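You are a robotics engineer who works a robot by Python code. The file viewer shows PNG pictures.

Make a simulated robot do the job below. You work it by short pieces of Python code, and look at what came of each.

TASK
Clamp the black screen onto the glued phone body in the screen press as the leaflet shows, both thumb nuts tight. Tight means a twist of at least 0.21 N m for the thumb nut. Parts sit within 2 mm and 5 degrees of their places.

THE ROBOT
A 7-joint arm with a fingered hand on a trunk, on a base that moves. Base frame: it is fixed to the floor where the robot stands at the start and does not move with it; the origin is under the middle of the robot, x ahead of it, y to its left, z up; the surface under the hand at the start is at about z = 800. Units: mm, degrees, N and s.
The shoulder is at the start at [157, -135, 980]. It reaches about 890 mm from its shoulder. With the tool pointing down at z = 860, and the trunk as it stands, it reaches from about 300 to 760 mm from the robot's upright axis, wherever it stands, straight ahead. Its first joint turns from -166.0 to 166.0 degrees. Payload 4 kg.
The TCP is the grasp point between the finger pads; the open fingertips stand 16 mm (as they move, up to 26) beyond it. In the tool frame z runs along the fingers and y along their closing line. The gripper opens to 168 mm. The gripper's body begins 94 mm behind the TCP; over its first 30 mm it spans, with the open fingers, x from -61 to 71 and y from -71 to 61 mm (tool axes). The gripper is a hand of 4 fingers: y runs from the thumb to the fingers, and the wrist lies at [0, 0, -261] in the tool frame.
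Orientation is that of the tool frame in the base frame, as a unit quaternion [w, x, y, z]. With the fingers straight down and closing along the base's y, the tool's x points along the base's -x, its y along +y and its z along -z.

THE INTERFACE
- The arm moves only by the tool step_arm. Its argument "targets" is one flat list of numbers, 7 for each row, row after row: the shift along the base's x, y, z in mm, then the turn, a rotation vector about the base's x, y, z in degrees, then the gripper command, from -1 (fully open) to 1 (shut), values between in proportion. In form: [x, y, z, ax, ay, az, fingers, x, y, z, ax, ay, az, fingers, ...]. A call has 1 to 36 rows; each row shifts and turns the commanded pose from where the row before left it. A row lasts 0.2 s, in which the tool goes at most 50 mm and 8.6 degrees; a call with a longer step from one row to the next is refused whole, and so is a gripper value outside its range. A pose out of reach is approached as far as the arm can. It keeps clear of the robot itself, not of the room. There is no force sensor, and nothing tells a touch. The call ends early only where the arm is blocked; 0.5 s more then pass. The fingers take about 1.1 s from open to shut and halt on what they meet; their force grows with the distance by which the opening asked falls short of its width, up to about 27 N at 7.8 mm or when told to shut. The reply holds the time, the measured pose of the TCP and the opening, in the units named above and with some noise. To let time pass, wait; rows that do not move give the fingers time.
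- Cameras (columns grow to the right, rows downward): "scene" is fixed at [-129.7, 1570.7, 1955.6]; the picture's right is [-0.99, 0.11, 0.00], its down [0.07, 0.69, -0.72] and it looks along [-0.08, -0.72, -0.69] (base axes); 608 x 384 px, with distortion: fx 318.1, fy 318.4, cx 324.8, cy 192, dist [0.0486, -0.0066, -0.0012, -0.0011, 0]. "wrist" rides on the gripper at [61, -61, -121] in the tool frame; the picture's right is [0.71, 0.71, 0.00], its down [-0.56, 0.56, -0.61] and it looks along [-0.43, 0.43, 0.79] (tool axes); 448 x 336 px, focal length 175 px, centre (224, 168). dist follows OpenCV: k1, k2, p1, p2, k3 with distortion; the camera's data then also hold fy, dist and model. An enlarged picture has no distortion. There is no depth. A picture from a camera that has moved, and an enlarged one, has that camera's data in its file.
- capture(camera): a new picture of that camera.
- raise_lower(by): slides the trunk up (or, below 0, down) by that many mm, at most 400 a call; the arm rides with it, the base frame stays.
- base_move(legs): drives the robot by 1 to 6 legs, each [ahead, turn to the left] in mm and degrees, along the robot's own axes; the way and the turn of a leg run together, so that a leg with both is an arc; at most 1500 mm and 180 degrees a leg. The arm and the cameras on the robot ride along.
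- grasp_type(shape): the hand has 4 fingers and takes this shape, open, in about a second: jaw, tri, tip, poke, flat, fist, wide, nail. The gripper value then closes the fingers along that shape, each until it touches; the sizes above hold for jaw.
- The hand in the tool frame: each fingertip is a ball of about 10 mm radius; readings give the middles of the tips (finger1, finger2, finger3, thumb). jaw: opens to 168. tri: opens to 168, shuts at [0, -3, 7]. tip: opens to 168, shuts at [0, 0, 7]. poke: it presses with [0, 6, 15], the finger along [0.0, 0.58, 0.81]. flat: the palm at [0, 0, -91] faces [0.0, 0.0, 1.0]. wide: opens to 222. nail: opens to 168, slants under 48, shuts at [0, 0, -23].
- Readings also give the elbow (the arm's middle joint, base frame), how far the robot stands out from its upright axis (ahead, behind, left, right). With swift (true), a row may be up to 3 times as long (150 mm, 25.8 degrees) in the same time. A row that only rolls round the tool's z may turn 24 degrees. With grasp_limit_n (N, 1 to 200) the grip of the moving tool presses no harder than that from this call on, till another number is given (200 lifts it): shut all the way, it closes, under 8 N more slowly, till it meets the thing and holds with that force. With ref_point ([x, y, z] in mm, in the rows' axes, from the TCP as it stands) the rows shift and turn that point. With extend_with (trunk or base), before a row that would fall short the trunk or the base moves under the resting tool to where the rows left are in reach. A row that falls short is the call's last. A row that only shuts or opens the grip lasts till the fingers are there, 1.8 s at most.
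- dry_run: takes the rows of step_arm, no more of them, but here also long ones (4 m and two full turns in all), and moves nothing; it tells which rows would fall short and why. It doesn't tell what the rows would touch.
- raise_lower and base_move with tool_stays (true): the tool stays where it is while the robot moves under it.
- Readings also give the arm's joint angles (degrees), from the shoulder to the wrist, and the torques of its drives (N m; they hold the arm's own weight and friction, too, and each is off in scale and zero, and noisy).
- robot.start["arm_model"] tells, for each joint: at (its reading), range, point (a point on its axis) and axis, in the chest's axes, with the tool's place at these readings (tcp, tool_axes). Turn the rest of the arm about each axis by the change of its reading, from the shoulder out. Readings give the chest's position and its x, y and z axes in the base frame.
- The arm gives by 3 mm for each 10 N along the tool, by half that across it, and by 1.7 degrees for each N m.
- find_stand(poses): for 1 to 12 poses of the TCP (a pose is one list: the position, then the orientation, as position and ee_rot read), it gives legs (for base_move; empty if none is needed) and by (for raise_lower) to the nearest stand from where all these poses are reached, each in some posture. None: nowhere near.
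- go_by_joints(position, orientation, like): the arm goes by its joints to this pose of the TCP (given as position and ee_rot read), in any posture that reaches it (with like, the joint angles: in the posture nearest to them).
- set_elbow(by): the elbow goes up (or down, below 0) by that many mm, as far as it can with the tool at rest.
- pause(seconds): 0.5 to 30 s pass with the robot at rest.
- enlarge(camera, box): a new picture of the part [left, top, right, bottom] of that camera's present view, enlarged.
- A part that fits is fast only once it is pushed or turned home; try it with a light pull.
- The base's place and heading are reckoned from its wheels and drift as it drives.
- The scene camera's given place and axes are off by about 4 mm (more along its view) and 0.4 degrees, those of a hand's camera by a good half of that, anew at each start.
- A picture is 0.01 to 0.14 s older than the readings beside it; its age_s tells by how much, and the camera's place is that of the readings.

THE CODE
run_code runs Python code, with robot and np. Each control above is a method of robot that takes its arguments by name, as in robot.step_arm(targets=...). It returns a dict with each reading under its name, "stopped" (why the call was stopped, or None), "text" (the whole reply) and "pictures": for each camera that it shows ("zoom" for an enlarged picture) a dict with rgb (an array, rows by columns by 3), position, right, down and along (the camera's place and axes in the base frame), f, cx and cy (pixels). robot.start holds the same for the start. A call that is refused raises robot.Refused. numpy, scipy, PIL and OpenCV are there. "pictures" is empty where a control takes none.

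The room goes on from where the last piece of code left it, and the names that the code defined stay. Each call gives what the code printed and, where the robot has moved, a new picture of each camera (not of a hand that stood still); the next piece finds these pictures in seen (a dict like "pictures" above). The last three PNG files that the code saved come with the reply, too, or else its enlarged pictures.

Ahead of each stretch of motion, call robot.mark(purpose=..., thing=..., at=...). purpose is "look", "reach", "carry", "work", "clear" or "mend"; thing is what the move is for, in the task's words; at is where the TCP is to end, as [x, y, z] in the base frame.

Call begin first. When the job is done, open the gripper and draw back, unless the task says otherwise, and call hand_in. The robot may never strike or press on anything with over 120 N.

Request:
begin()

```text
The code runs in /workdir/runs/start0.
time: 0.0
position: [379.5, 3.2, 1098.9]
ee_rot: [0.0, -0.001, 1.0, 0.001]
width: 167.9
shape: jaw
fingertips: [[92.9, -0.6, 6.9], [0.2, 92.9, 6.7], [-93.8, 0.6, 7.4], [-0.4, -93.4, 7.4]]
joint angles: [54.2, -79.2, -12.1, 102.2, -24.4, 90.0, -40.6]
joint torques: [-0.3, 0.25, -6.4, -6.55, 0.01, 0.04, 0.02]
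elbow: [139.6, -143.7, 1322.5]
trunk travel left (down, up): [-544.0, 46.0]
robot x, y, heading: [-0.1, -3.4, -0.1]
stands out: [484.0, 255.0, 267.0, 267.0]
chest position: [0.2, -0.7, 1059.4]
chest axes: [[1.0, 0.0, 0.0], [0.0, 1.0, 0.0], [0.0, 0.0, 1.0]]
at 0 s; pictures: scene, wrist
```

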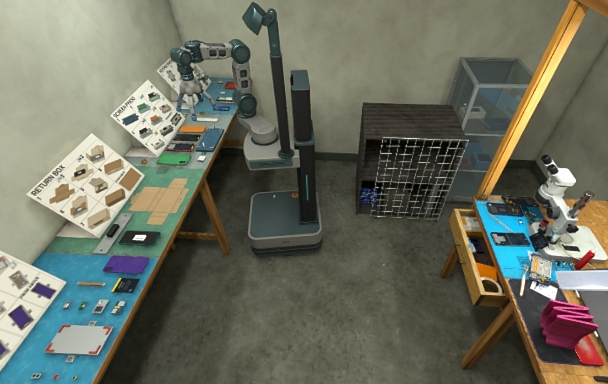

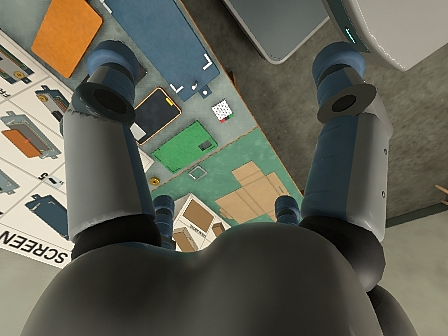

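```python
import numpy as np, cv2
from PIL import Image
print({k:v for k,v in robot.start.items() if k not in('pictures','text')})
for k,p in robot.start['pictures'].items():
    print(k,{a:b for a,b in p.items() if a!='rgb'})
r=robot.enlarge(camera='scene',box=[100,70,200,160])
r=robot.enlarge(camera='scene',box=[140,90,240,180])
print(r['text'])
print({a:b for a,b in r['pictures']['zoom'].items() if a!='rgb'}, r['pictures']['zoom']['rgb'].shape)
```

```text
{'stopped': None, 'time': 0.0, 'position': [379.5, 3.2, 1098.9], 'ee_rot': [0.0, -0.001, 1.0, 0.001], 'width': 167.9, 'shape': 'jaw', 'fingertips': [[92.9, -0.6, 6.9], [0.2, 92.9, 6.7], [-93.8, 0.6, 7.4], [-0.4, -93.4, 7.4]], 'joint angles': [54.2, -79.2, -12.1, 102.2, -24.4, 90.0, -40.6], 'joint torques': [-0.3, 0.25, -6.4, -6.55, 0.01, 0.04, 0.02], 'elbow': [139.6, -143.7, 1322.5], 'trunk travel left (down, up)': [-544.0, 46.0], 'robot x, y, heading': [-0.1, -3.4, -0.1], 'stands out': [484.0, 255.0, 267.0, 267.0], 'chest position': [0.2, -0.7, 1059.4], 'chest axes': [[1.0, 0.0, 0.0], [0.0, 1.0, 0.0], [0.0, 0.0, 1.0]], 'arm_model': {'at': [54.2, -79.2, -12.15, 102.15, -24.37, 89.99, -40.62], 'range': [[-164.0, 164.0], [-135.0, 135.0], [-84.0, 118.0], [2.0, 147.0], [-84.0, 84.0], [-115.0, 115.0], [-172.0, 172.0]], 'point': [[60.0, 0.0, -159.7], [157.1, -134.6, -79.7], [157.1, -134.6, 0.1], [138.9, -143.1, 264.0], [330.6, -53.7, 300.0], [379.4, 3.1, 300.0], [379.4, 3.1, 230.0]], 'axis': [[0.0, 0.0, -1.0], [0.0, 0.0, -1.0], [-0.4226, 0.9063, 0.0], [-0.4226, 0.9063, 0.0], [-0.0001, 0.0, -1.0], [-0.759, 0.6511, 0.0], [0.0, 0.0, -1.0]], 'slides': [False, False, False, False, False, False, False], 'tcp': [379.4, 3.1, 39.2], 'tool_axes': [[-1.0, 0.0001, 0.0], [0.0001, 1.0, 0.0], [0.0, 0.0, -1.0]]}}
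scene {'position': array([-129.7, 1570.7, 1955.6]), 'right': array([-0.9943,  0.107 ,  0.    ]), 'down': array([ 0.0742,  0.6892, -0.7208]), 'along': array([-0.0771, -0.7166, -0.6932]), 'f': 318.1, 'cx': 324.8, 'cy': 192.0, 'fy': 318.4, 'dist': array([ 0.0486, -0.0066, -0.0012, -0.0011,  0.    ]), 'model': 'radial', 'age_s': 0.03}
wrist {'position': array([ 319.6,  -58. , 1219.9]), 'right': array([-7.078e-01,  7.064e-01,  4.000e-04]), 'down': array([0.5578, 0.5586, 0.6139]), 'along': array([ 0.4335,  0.4347, -0.7894]), 'f': 175.2, 'cx': 224.0, 'cy': 168.0, 'age_s': 0.031}
4.30 times; it has an f, cx and cy of its own
{'position': array([-129.7, 1570.7, 1955.6]), 'right': array([-0.9943,  0.107 ,  0.    ]), 'down': array([ 0.0742,  0.6892, -0.7208]), 'along': array([-0.0771, -0.7166, -0.6932]), 'f': 1368.6, 'cx': 875.4, 'cy': 434.0, 'age_s': 0.03} (384, 608, 3)
at 0 s; pictures: 002_zoom.png, 003_zoom.png
```

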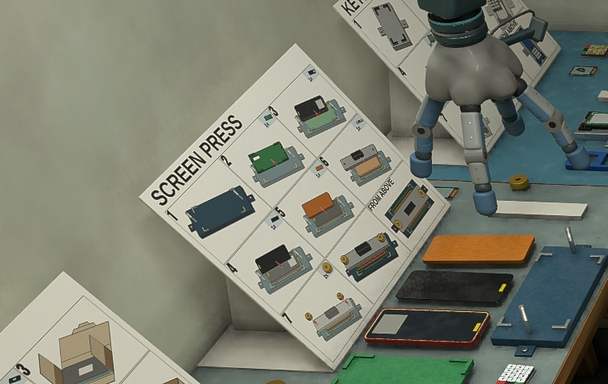

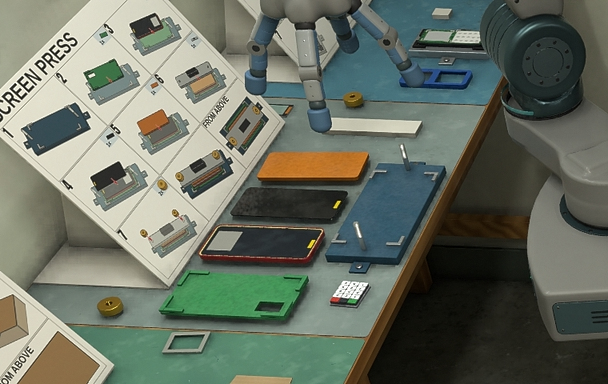

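```python
def zoom(cam,box,name=None,scale=2):
    r=robot.enlarge(camera=cam,box=box)
    p=r['pictures']['zoom']
    if name:
        im=Image.fromarray(p['rgb']); im=im.resize((im.width*scale,im.height*scale),Image.LANCZOS); im.save(name)
    return p
zA=zoom('scene',[110,80,173,120],'a.png')
zB=zoom('scene',[120,110,183,152],'b.png')
zC=zoom('scene',[155,110,235,170],'c.png')
```

```text
at 0 s; pictures: a.png, b.png, c.png
```

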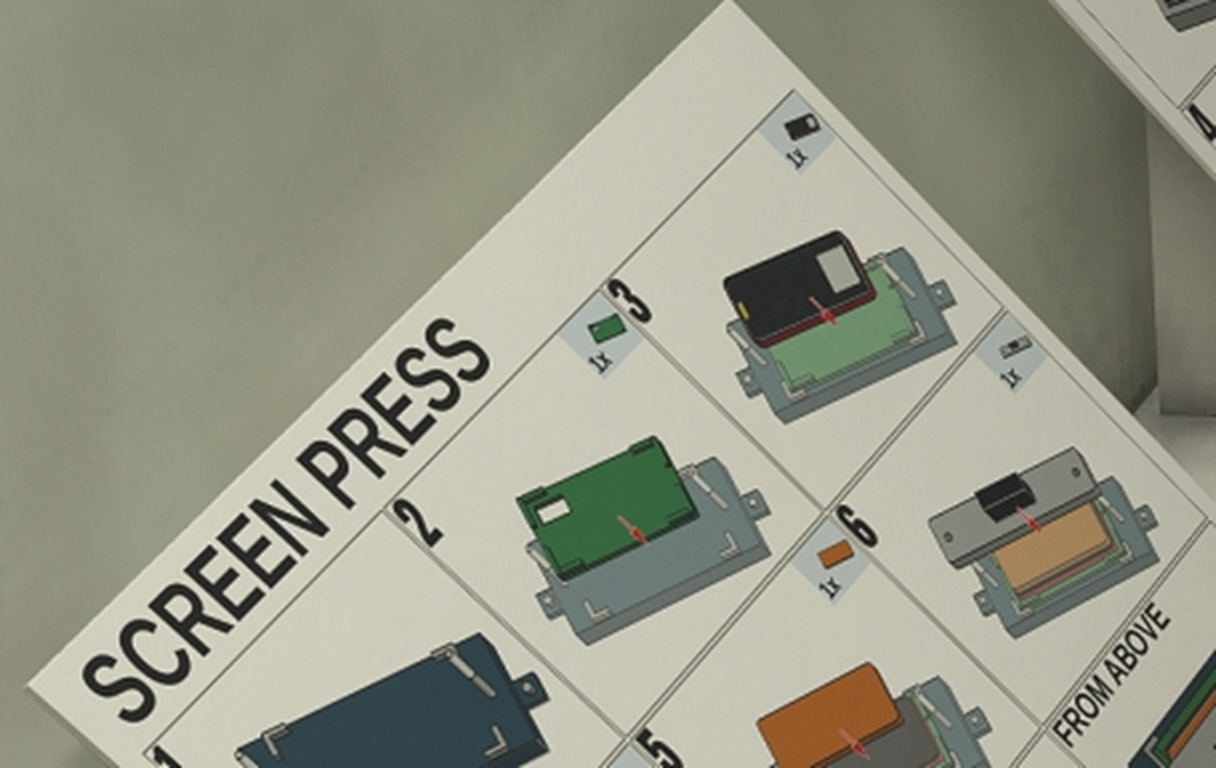

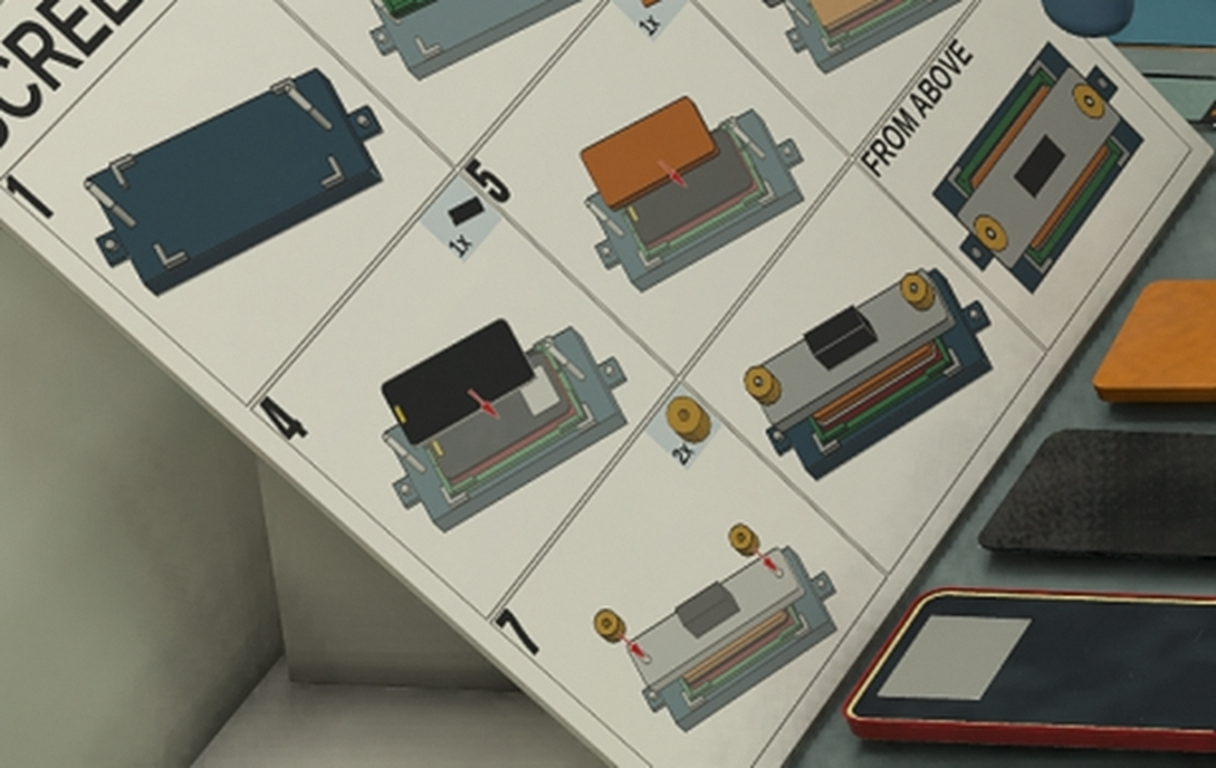

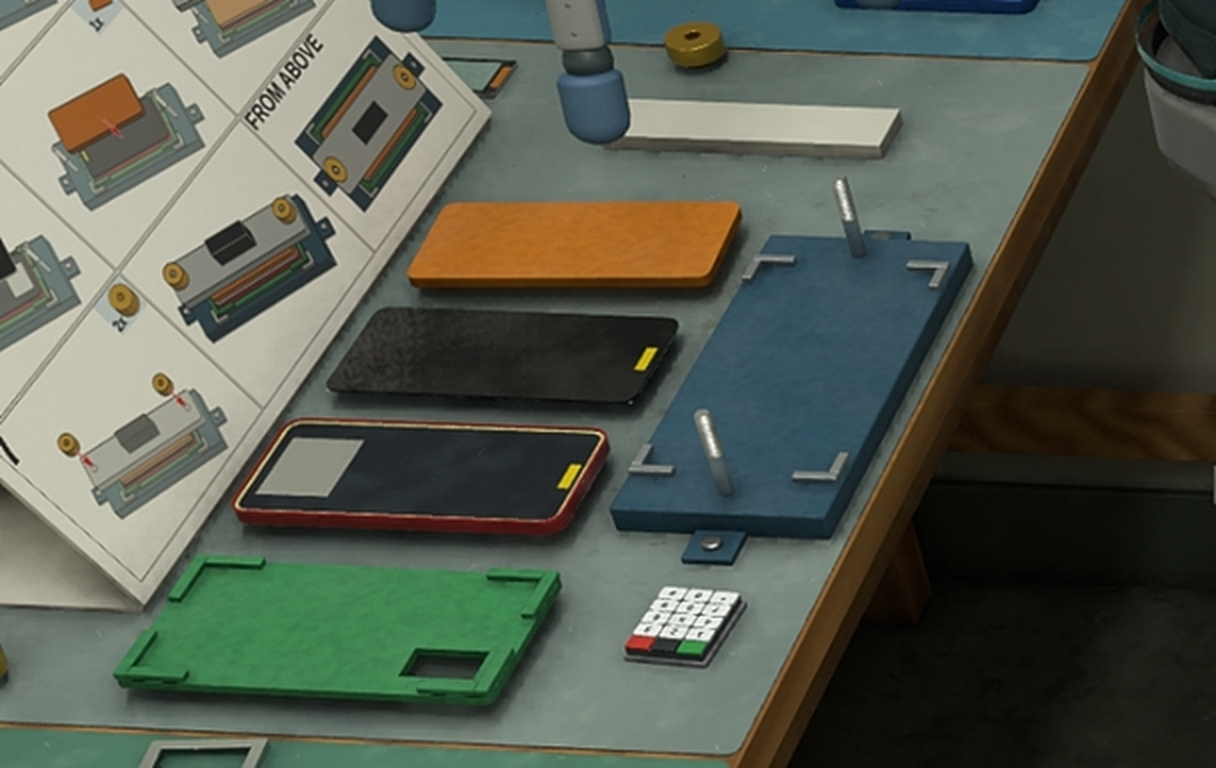

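```python
zA=zoom('scene',[165,70,255,130],'a.png')
zB=zoom('scene',[120,140,215,200],'b.png')
zC=zoom('wrist',[0,0,260,230],'c.png')
```

```text
at 0 s; pictures: a.png, b.png, c.png
```

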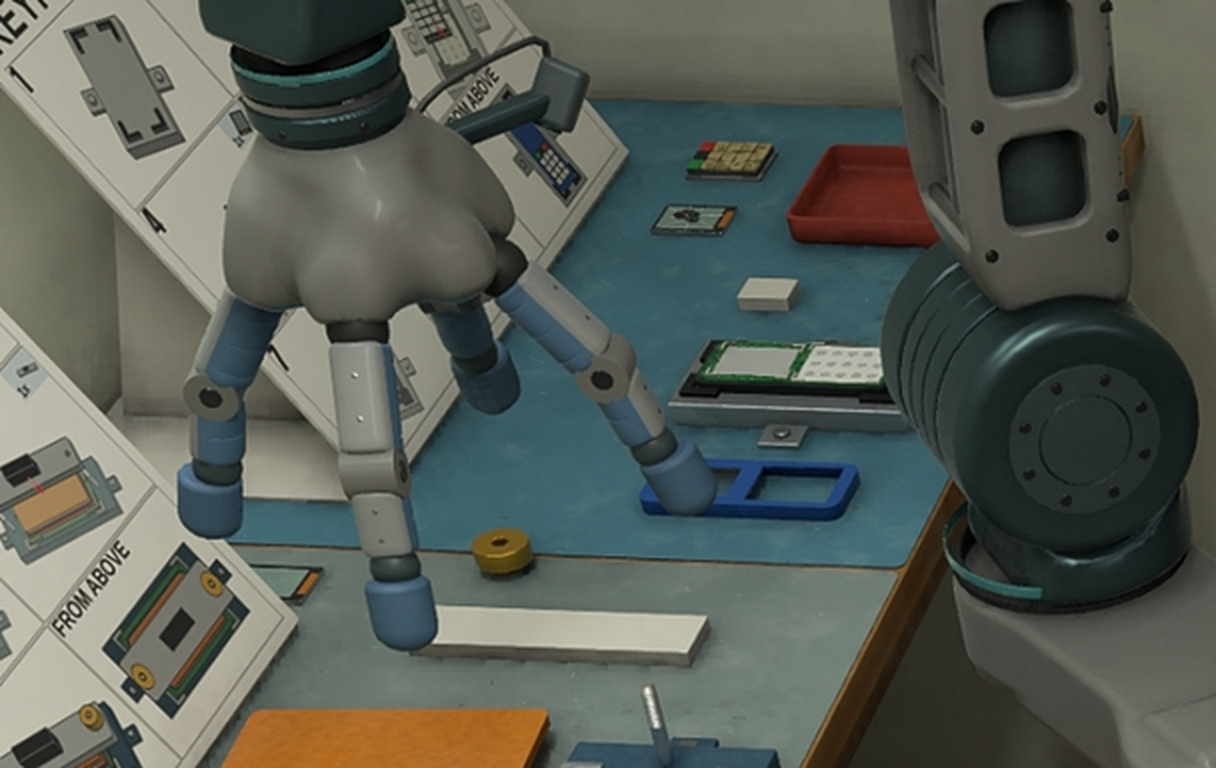

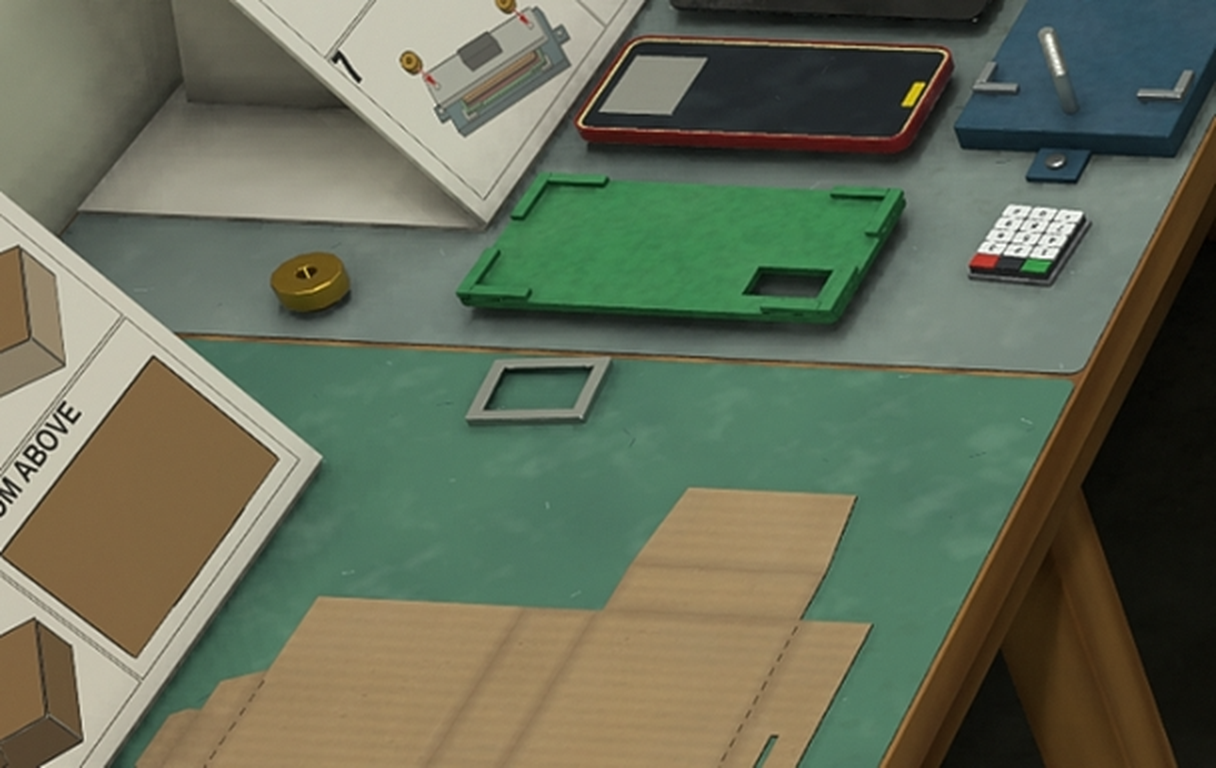

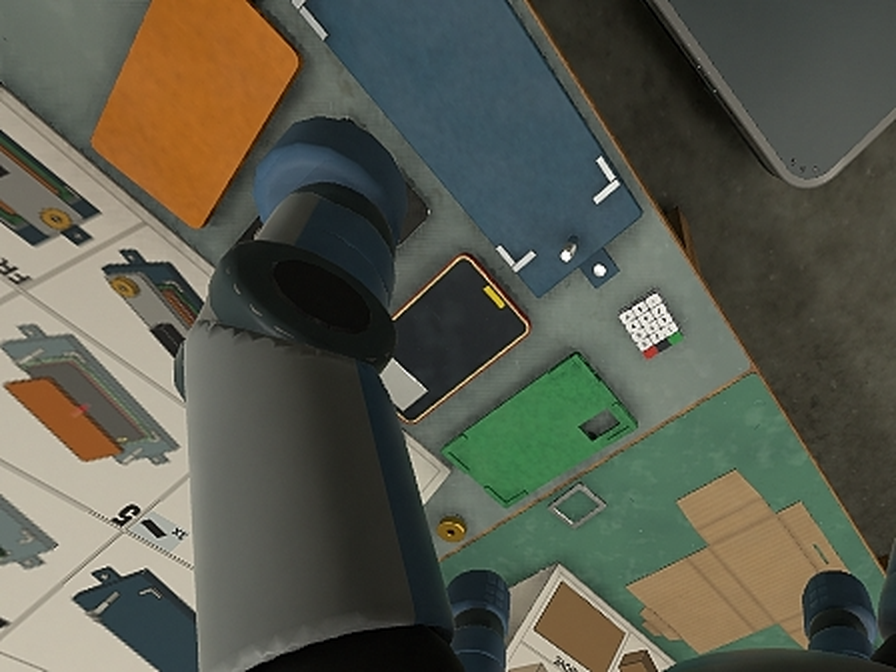

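```python
zA=zoom('scene',[80,200,170,260],'a.png')
zB=zoom('scene',[30,250,170,384],'b.png')
zC=zoom('scene',[0,20,300,250],'c.png')
```

```text
at 0 s; pictures: a.png, b.png, c.png
```

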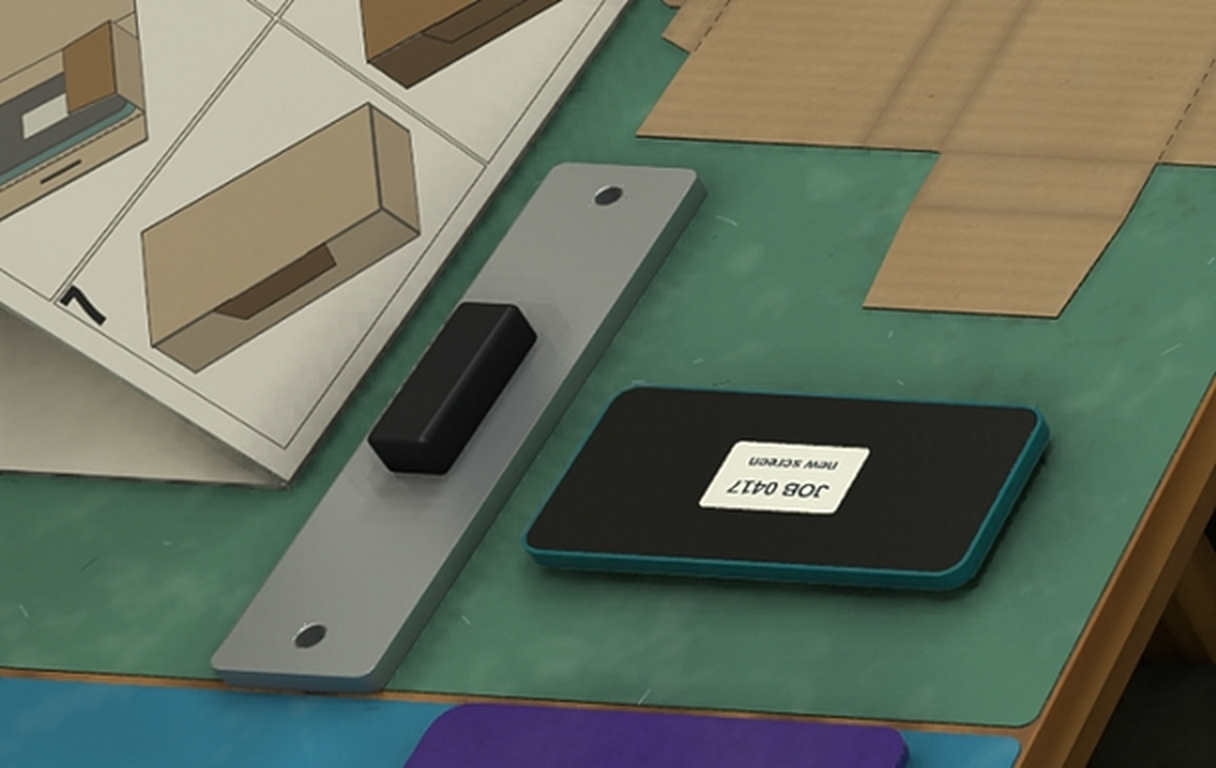

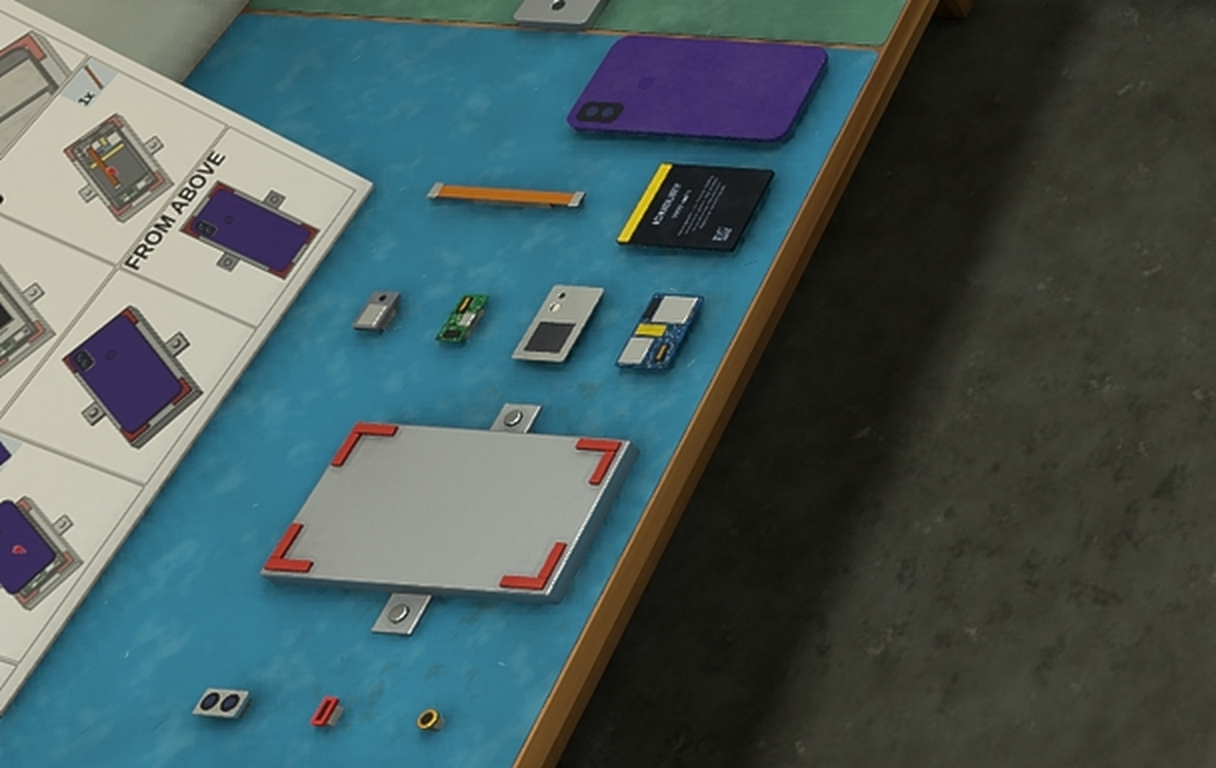

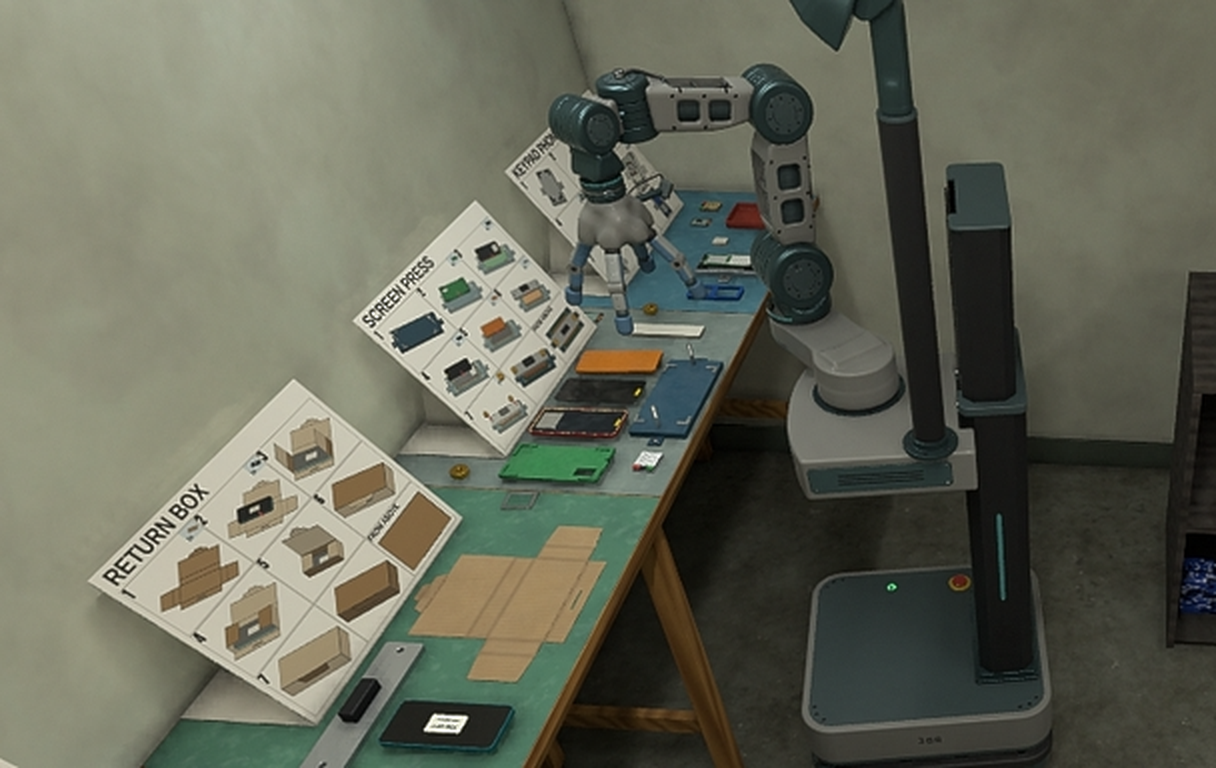

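```python
from scipy.spatial.transform import Rotation as Rot
def proj(p,P):
    P=np.asarray(P,float); d=P-np.array(p['position'])
    x=d@np.array(p['right']); y=d@np.array(p['down']); z=d@np.array(p['along'])
    x=x/z;y=y/z
    if 'dist' in p:
        k1,k2,p1,p2,k3=p['dist']; r2=x*x+y*y; g=1+k1*r2+k2*r2*r2+k3*r2**3
        x,y=x*g+2*p1*x*y+p2*(r2+2*x*x), y*g+p1*(r2+2*y*y)+2*p2*x*y
    return np.stack([p['cx']+p['f']*x,p['cy']+p.get('fy',p['f'])*y],-1)
def ray(p,u,v):
    d=np.array(p['right'])*(u-p['cx'])/p['f']+np.array(p['down'])*(v-p['cy'])/p.get('fy',p['f'])+np.array(p['along'])
    return np.array(p['position'],float),d/np.linalg.norm(d)
def onz(p,u,v,z):
    o,d=ray(p,u,v); return o+d*(z-o[2])/d[2]
def tri(obs):
    A=np.zeros((3,3));b=np.zeros(3)
    for p,u,v in obs:
        o,d=ray(p,u,v);M=np.eye(3)-np.outer(d,d);A+=M;b+=M@o
    X=np.linalg.solve(A,b)
    return X,[np.linalg.norm(np.cross(X-ray(p,u,v)[0],ray(p,u,v)[1])) for p,u,v in obs]
def ortho(p,x0,x1,y0,y1,z,s=3,name=None,grid=20,gain=1.0):
    # picture: up = +x, left = +y
    ys=y1-(np.arange(int((y1-y0)*s))+.5)/s; xs=x1-(np.arange(int((x1-x0)*s))+.5)/s
    Y,X=np.meshgrid(ys,xs); P=np.stack([X,Y,np.full_like(X,z)],-1)
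    uv=proj(p,P).astype(np.float32)-0.5
    im=cv2.remap(p['rgb'],uv[...,0],uv[...,1],cv2.INTER_CUBIC)
    if gain!=1: im=(255*(im/255.)**(1/gain)).astype(np.uint8)
    im=np.ascontiguousarray(im)
    if grid:
        ov=im.copy()
        for x in range(int(np.ceil(x0/grid)*grid),int(x1)+1,grid):
            r=int(round((x1-x)*s-.5)); cv2.line(ov,(0,r),(im.shape[1],r),(255,255,0),1); cv2.putText(im,str(x),(2,r-2),0,.4,(255,255,255),1);cv2.putText(ov,str(x),(2,r-2),0,.4,(255,255,255),1)
        for y in range(int(np.ceil(y0/grid)*grid),int(y1)+1,grid):
            c=int(round((y1-y)*s-.5)); cv2.line(ov,(c,0),(c,im.shape[0]),(255,255,0),1); cv2.putText(im,str(y),(c+2,12),0,.4,(255,255,255),1);cv2.putText(ov,str(y),(c+2,12),0,.4,(255,255,255),1)
        im=cv2.addWeighted(im,.7,ov,.3,0)
    if name: Image.fromarray(im).save(name)
    return im
S1=zoom('scene',[130,100,240,175])
ortho(S1,260,700,-300,320,803,2,'a.png')
S2=zoom('scene',[80,190,180,260])
ortho(S2,260,700,400,900,803,2,'b.png')
W0=zoom('wrist',[0,0,260,230])
ortho(W0,260,700,-300,320,803,2,'c.png')
```

```text
at 0 s; pictures: a.png, b.png, c.png
```

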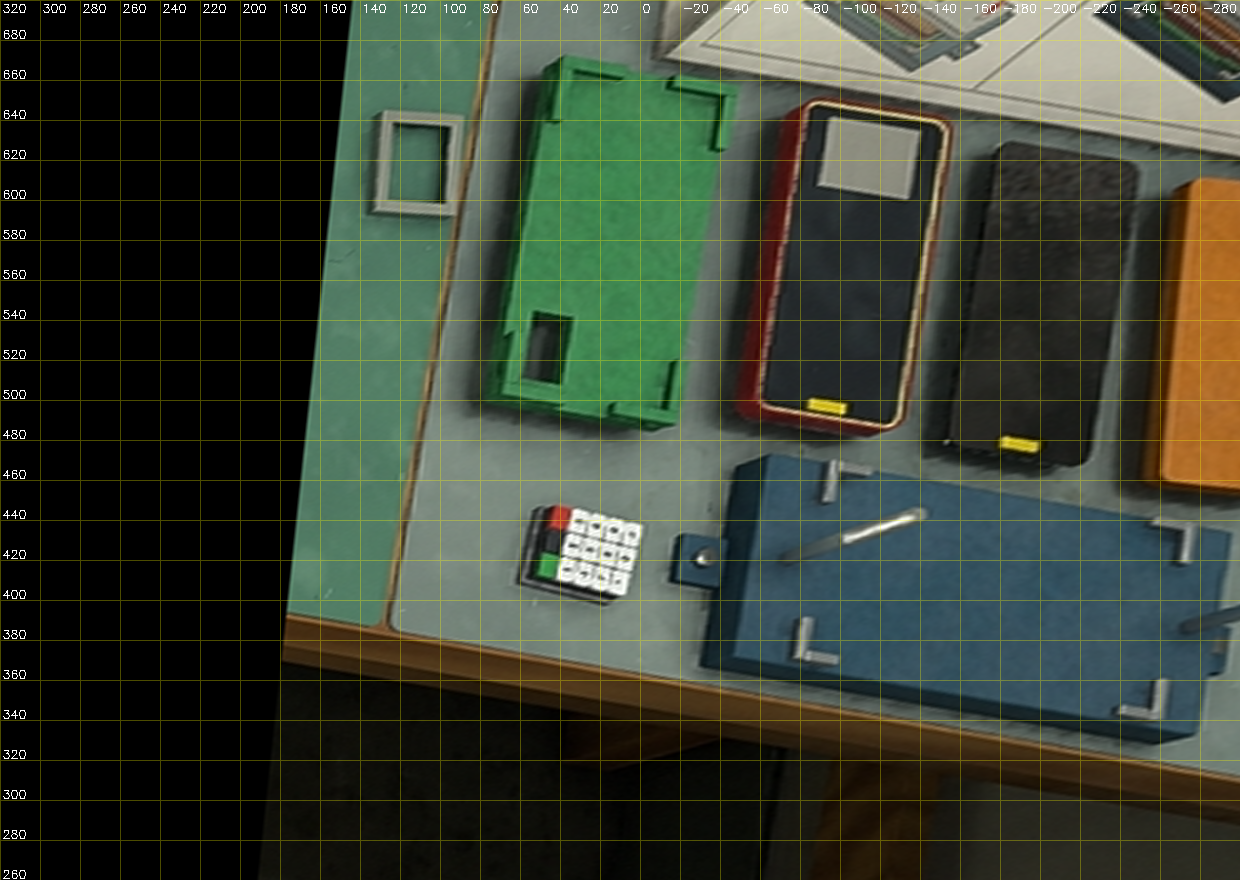

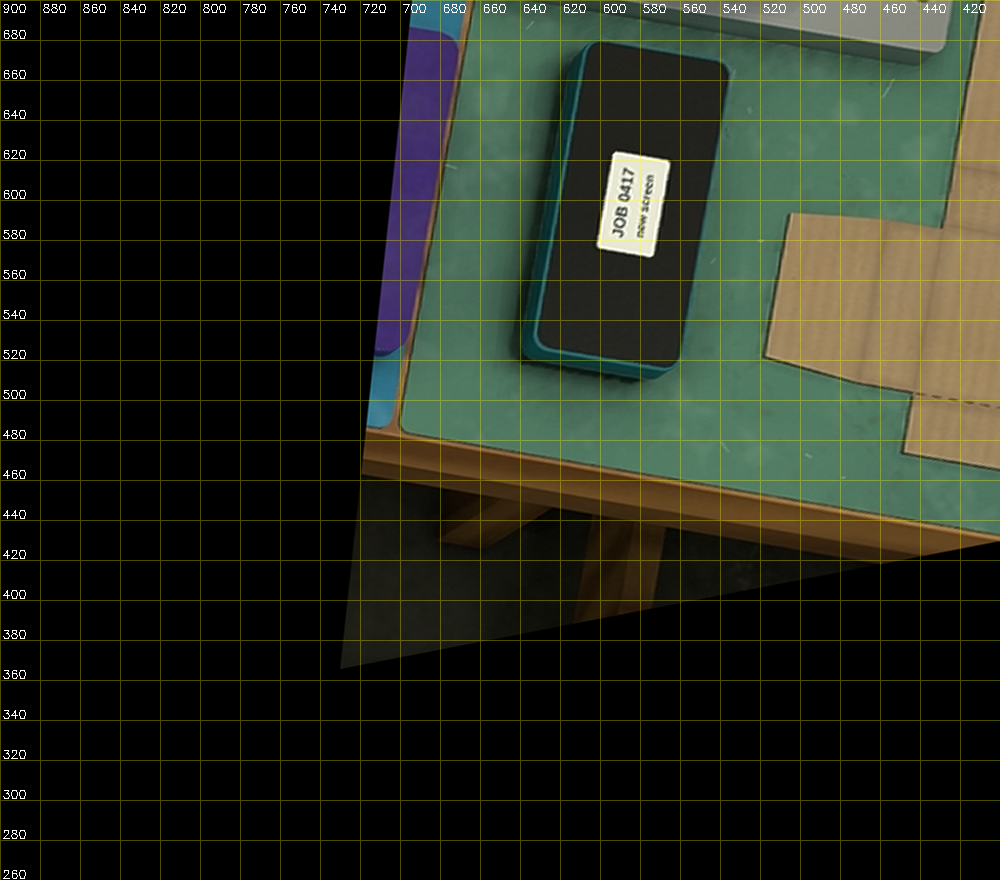

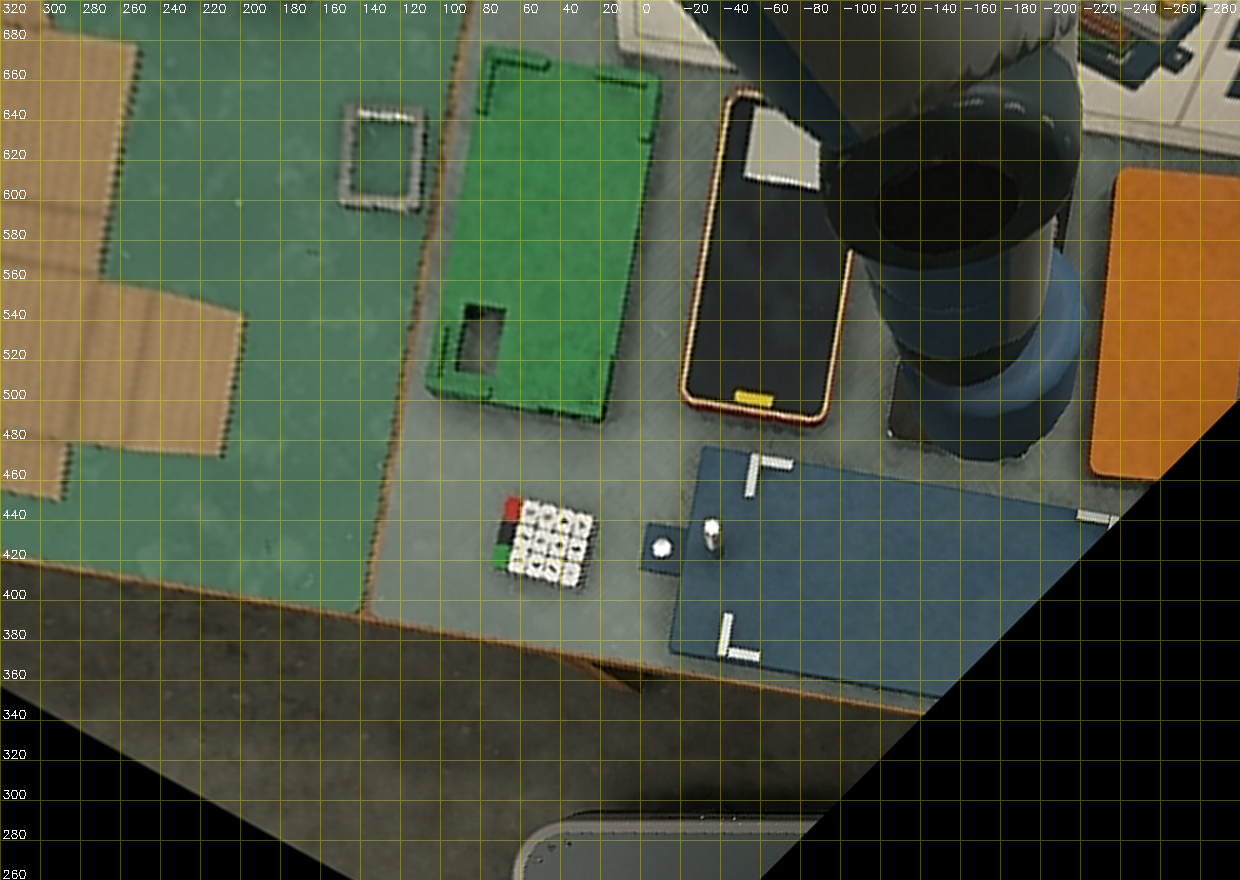

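```python
import time, datetime
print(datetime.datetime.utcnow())
def hires(box=(0,0,448,336),k=4,cam='wrist'):
    W,H=(448,336) if cam=='wrist' else (608,384)
    f0,cx0,cy0=175.2,224.,168.
    l,t,r_,b=box
    tw,th=W/k,H/k
    nx=max(1,int(np.ceil((r_-l-2)/(tw-2)-1e-6))); ny=max(1,int(np.ceil((b-t-2)/(th-2)-1e-6)))
    out=np.zeros((int((b-t)*k),int((r_-l)*k),3),np.uint8)
    F,CX,CY=f0*k,(cx0-l)*k,(cy0-t)*k
    ps=[]
    for j in range(ny):
        for i in range(nx):
            x0=min(max(0,l+i*(tw-2)),W-tw); y0=min(max(0,t+j*(th-2)),H-th)
            p=robot.enlarge(camera=cam,box=[x0,y0,x0+tw,y0+th])['pictures']['zoom']; ps.append(p)
            s=F/p['f']
            M=np.array([[s,0,CX-.5-s*(p['cx']-.5)],[0,s,CY-.5-s*(p['cy']-.5)]])
            w=cv2.warpAffine(p['rgb'],M,(out.shape[1],out.shape[0]),flags=cv2.INTER_CUBIC,borderMode=cv2.BORDER_REPLICATE)
            m=cv2.warpAffine(np.ones(p['rgb'].shape[:2],np.uint8),M,(out.shape[1],out.shape[0]),flags=cv2.INTER_NEAREST)>0
            out[m]=w[m]
    q={a:np.mean([p[a] for p in ps],0) for a in('position','right','down','along')}
    R=np.stack([q['right'],q['down'],q['along']],1);U,_,V=np.linalg.svd(R);R=U@V
    q['right'],q['down'],q['along']=R.T
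    q.update(rgb=out,f=F,cx=CX,cy=CY,n=len(ps),sd=np.std([p['position'] for p in ps],0))
    return q
def save(p,name,crop=None,scale=1,gain=1):
    im=p['rgb'] if isinstance(p,dict) else p
    if crop: im=im[crop[1]:crop[3],crop[0]:crop[2]]
    if gain!=1: im=(255*(im/255.)**(1/gain)).astype(np.uint8)
    im=Image.fromarray(im)
    if scale!=1: im=im.resize((int(im.width*scale),int(im.height*scale)),Image.LANCZOS)
    im.save(name)
t0=time.time()
H0=hires((20,0,250,200),6)
print(time.time()-t0,{a:b for a,b in H0.items() if a!='rgb'})
save(H0,'a.png')
p=zoom('scene',[160,120,215,155],'b.png')
p=zoom('scene',[180,118,225,158],'c.png')
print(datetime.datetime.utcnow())
```

```text
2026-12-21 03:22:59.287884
7.374041795730591 {'position': array([ 319.6,  -58. , 1219.9]), 'right': array([-7.07798435e-01,  7.06414358e-01,  3.61274390e-04]), 'down': array([0.55779345, 0.55857237, 0.61389199]), 'along': array([ 0.43346032,  0.43471331, -0.78938995]), 'f': 1051.1999999999998, 'cx': 1224.0, 'cy': 1008.0, 'n': 16, 'sd': array([0., 0., 0.])}
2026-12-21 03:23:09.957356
at 0 s; pictures: a.png, b.png, c.png
```

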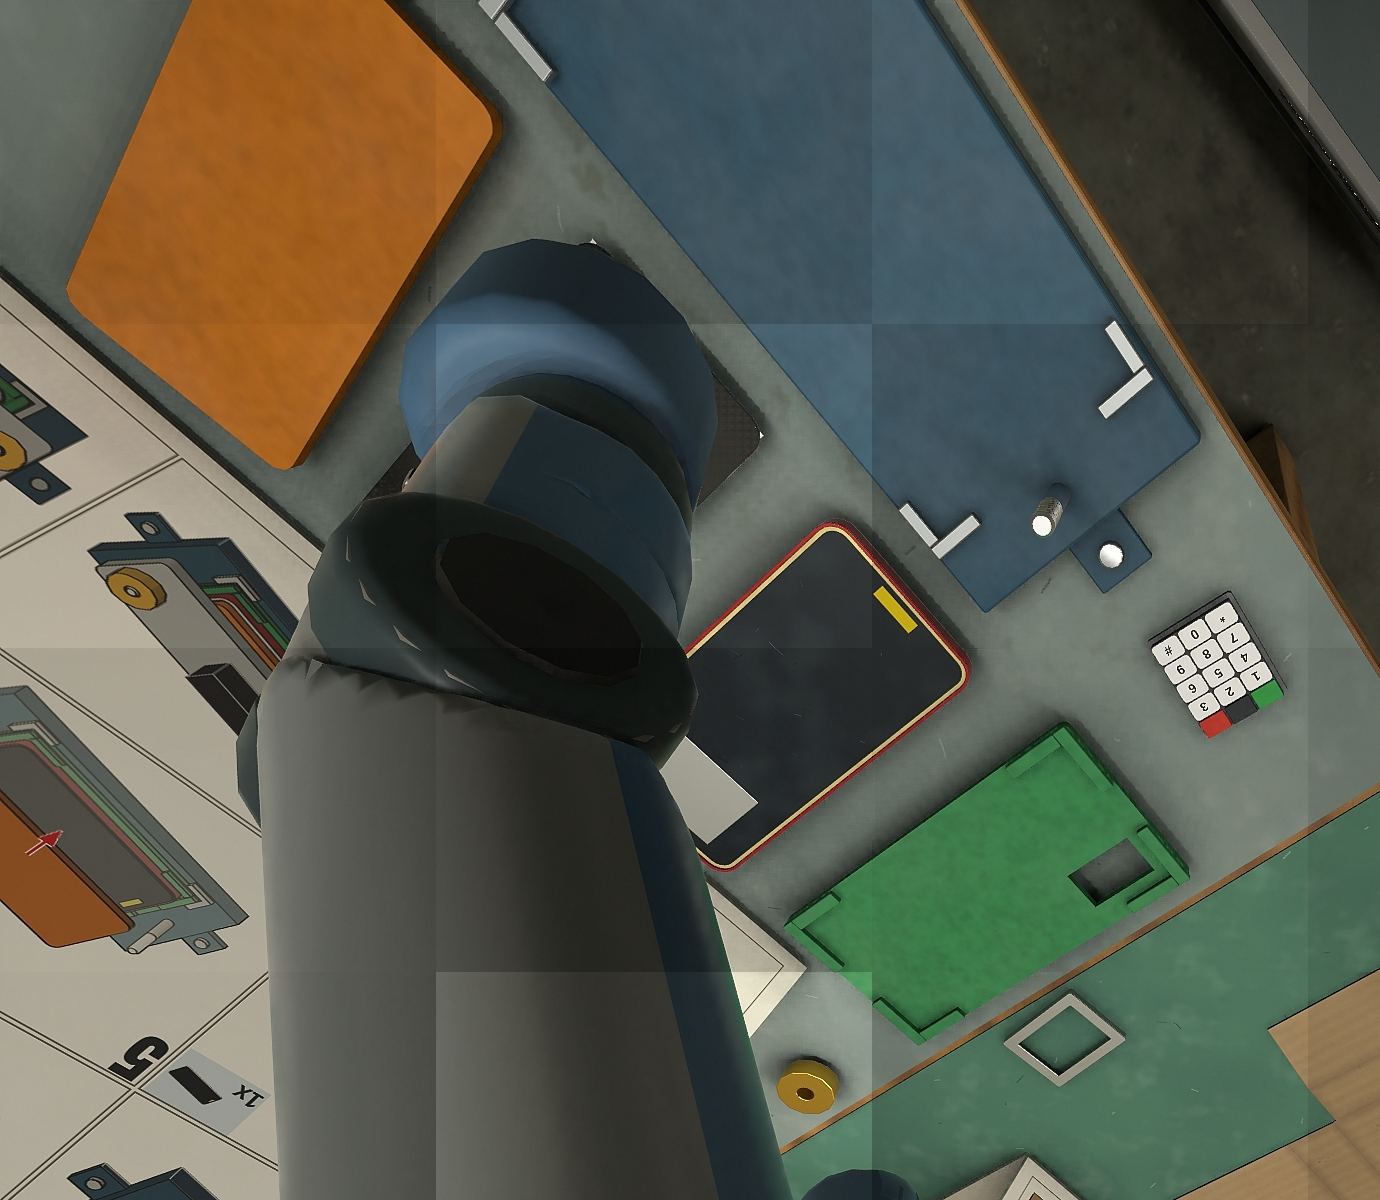

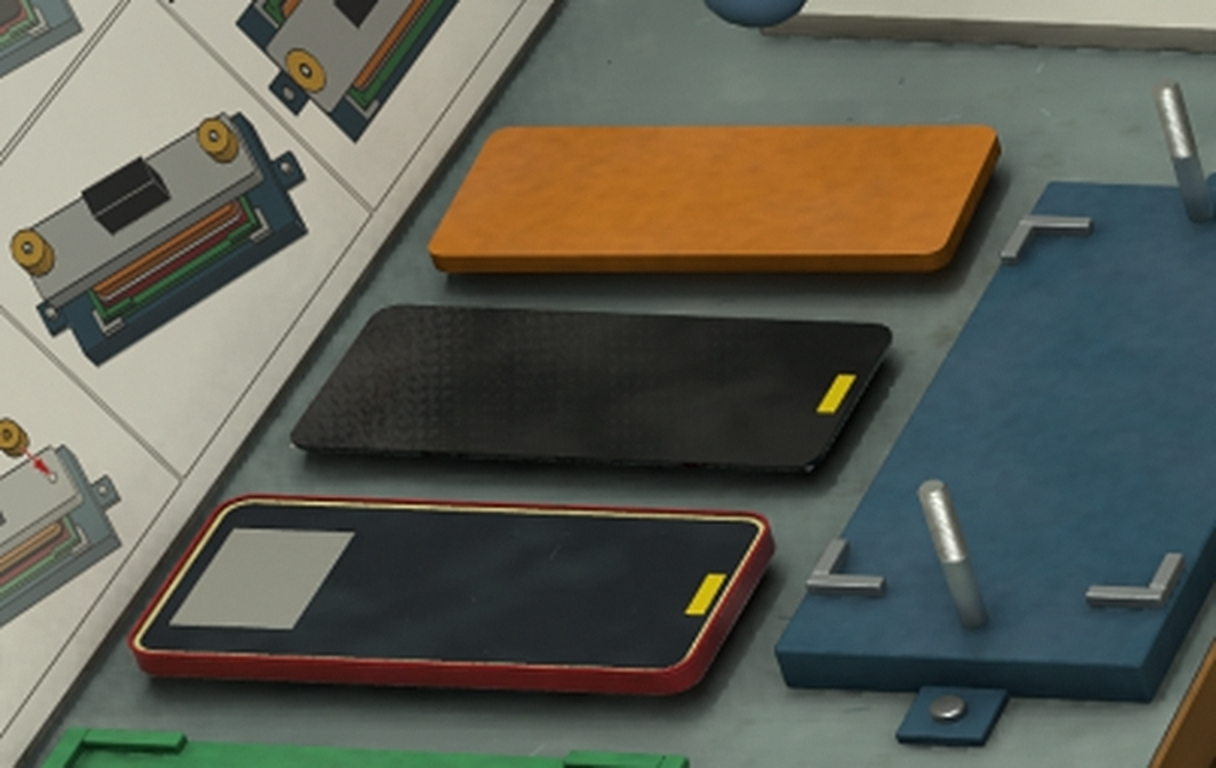

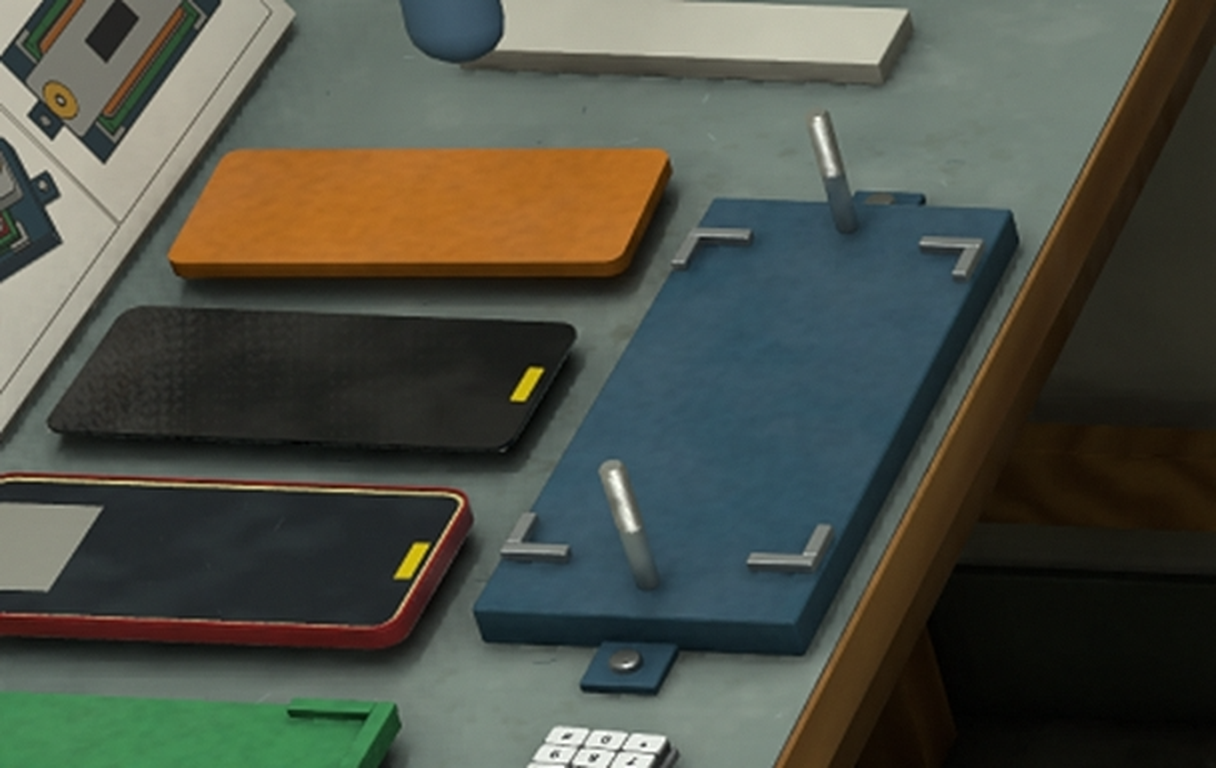

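```python
R0=np.diag([-1.,1,-1])
def Rpsi(psi): return Rot.from_euler('z',psi+135,degrees=True).as_matrix()@R0
def q2R(q): return Rot.from_quat([q[1],q[2],q[3],q[0]]).as_matrix()
def R2q(R):
    q=Rot.from_matrix(R).as_quat(); return [q[3],q[0],q[1],q[2]]
def gv(w): return float(np.clip(1-2*w/168.,-1,1))
def psi_of(R):
    c=R@np.array([1,-1,0.]); return np.degrees(np.arctan2(c[1],c[0]))
C={'p':np.array([379.4,3.1,1098.7]),'psi':225.0,'w':168.}
LOG=[]
def show(r):
    R=q2R(r['ee_rot'])
    print('t',r['time'],'pos',r['position'],'psi %.2f'%psi_of(R),'zaxis',np.round(R[:,2],4),'w',r['width'],'stopped',r['stopped'])
    print('  tips',r['fingertips'],'\n  q',r['joint angles'],'tau',r['joint torques'],'chest',r['chest position'])
def plan(wps,vmax=40,wmax=8.0,n=None,ease=True):
    # wps: list of (pos,psi,w); smooth path through them from the commanded pose
    pts=[np.r_[C['p'],C['psi'],C['w']]]+[np.r_[np.array(p,float),a,w] for p,a,w in wps]
    pts=np.array(pts)
    seg=np.array([max(np.linalg.norm(d[:3])/vmax,abs(d[3])/wmax,abs(d[4])/30.,1e-3) for d in np.diff(pts,axis=0)])
    s=np.r_[0,np.cumsum(seg)]; T=s[-1]
    if len(pts)>2:
        from scipy.interpolate import PchipInterpolator
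        fn=PchipInterpolator(s,pts,axis=0)
    else:
        fn=lambda t: pts[0]+np.outer(t/T,pts[1]-pts[0])
    N=n or max(1,int(np.ceil(T+(1.2 if ease and T>1 else 0))))
    while True:
        v=np.ones(N)
        if ease and N>=3: v[0]=.55; v[-1]=.35
        if ease and N>=6: v[-2]=.75; v[0]=.45
        t=np.r_[0,np.cumsum(v)]/v.sum()*T
        P=fn(t); D=np.diff(P,axis=0)
        if np.linalg.norm(D[:,:3],axis=1).max()<49 and np.abs(D[:,3]).max()<8.5: break
        N+=1
    rows=[[d[0],d[1],d[2],0,0,d[3],gv(p[4])] for d,p in zip(D,P[1:])]
    return rows,pts[-1]
def flat(rows): return [float(x) for r in rows for x in r]
def run(rows,end,**kw):
    global last
    r=robot.step_arm(targets=flat(rows),**kw); last=r
    C['p']=np.array(end[:3],float);C['psi']=float(end[3]);C['w']=float(end[4])
    LOG.append((dict(C),{k:v for k,v in r.items() if k not in('pictures','text')}))
    show(r); print('  cmd',np.round(C['p'],2),round(C['psi'],2),C['w'],'rows',len(rows))
    return r
def go(wps,vmax=40,wmax=8.0,n=None,ease=True,**kw):
    rows,end=plan(wps,vmax,wmax,n,ease); return run(rows,end,**kw)
rows,end=plan([((565,47,915),170.3,146)])
print(robot.dry_run(targets=flat(rows))['text'])
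robot.mark(purpose='reach',thing='green mould',at=[575,45,835])
r=run(rows,end)
print(r['text'])
```

```text
every row is in reach
fingertips at the last pose, as now bent (base frame): [[511.0, 123.0, 908.0], [641.0, 101.0, 908.0], [619.0, -29.0, 908.0], [489.0, -7.0, 908.0]]
t 2.3 pos [566.6, 46.9, 915.3] psi 170.23 zaxis [-0.0045 -0.0044 -1.    ] w 145.0 stopped None
  tips [[79.2, -0.2, 7.7], [0.1, 79.0, 8.3], [-78.3, 0.2, 7.7], [-0.2, -80.5, 7.0]] 
  q [29.8, -49.5, 19.6, 101.9, 0.2, 58.7, -15.7] tau [0.22, -0.13, -13.14, -6.04, 0.1, -0.04, -0.03] chest [0.2, -0.7, 1059.4]
  cmd [565.  47. 915.] 170.3 146.0 rows 9
time: 2.3
position: [566.6, 46.9, 915.3]
ee_rot: [-0.001, 0.46, 0.888, -0.003]
width: 145.0
shape: jaw
fingertips: [[79.2, -0.2, 7.7], [0.1, 79.0, 8.3], [-78.3, 0.2, 7.7], [-0.2, -80.5, 7.0]]
joint angles: [29.8, -49.5, 19.6, 101.9, 0.2, 58.7, -15.7]
joint torques: [0.22, -0.13, -13.14, -6.04, 0.1, -0.04, -0.03]
elbow: [320.8, -41.7, 1294.5]
joints allow a turn about the tool's z of: [200.0, -160.0]
trunk travel left (down, up): [-544.0, 46.0]
robot x, y, heading: [-0.1, -3.4, -0.1]
stands out: [650.0, 255.0, 267.0, 267.0]
chest position: [0.2, -0.7, 1059.4]
chest axes: [[1.0, 0.0, 0.0], [0.0, 1.0, 0.0001], [0.0, -0.0001, 1.0]]
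at 2 s; pictures: scene, wrist
```

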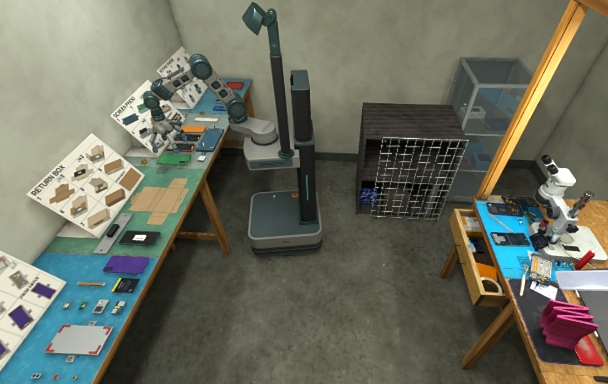

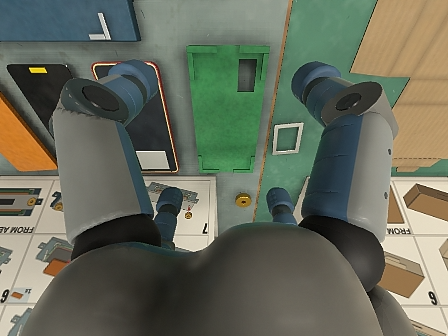

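```python
H1=hires((0,0,330,225),4)
print({a:b for a,b in H1.items() if a!='rgb'})
save(H1,'a.png',gain=1.3)
H1b=hires((160,30,310,215),6)
save(H1b,'b.png',gain=1.3)
```

```text
{'position': array([ 480.8,   61. , 1036.4]), 'right': array([ 0.17037139,  0.9853719 , -0.00397714]), 'down': array([ 0.77945997, -0.13229764,  0.61232303]), 'along': array([ 0.60283974, -0.10742235, -0.79059768]), 'f': 700.8, 'cx': 896.0, 'cy': 672.0, 'n': 9, 'sd': array([5.68434189e-14, 0.00000000e+00, 2.27373675e-13])}
at 2 s; pictures: a.png, b.png
```

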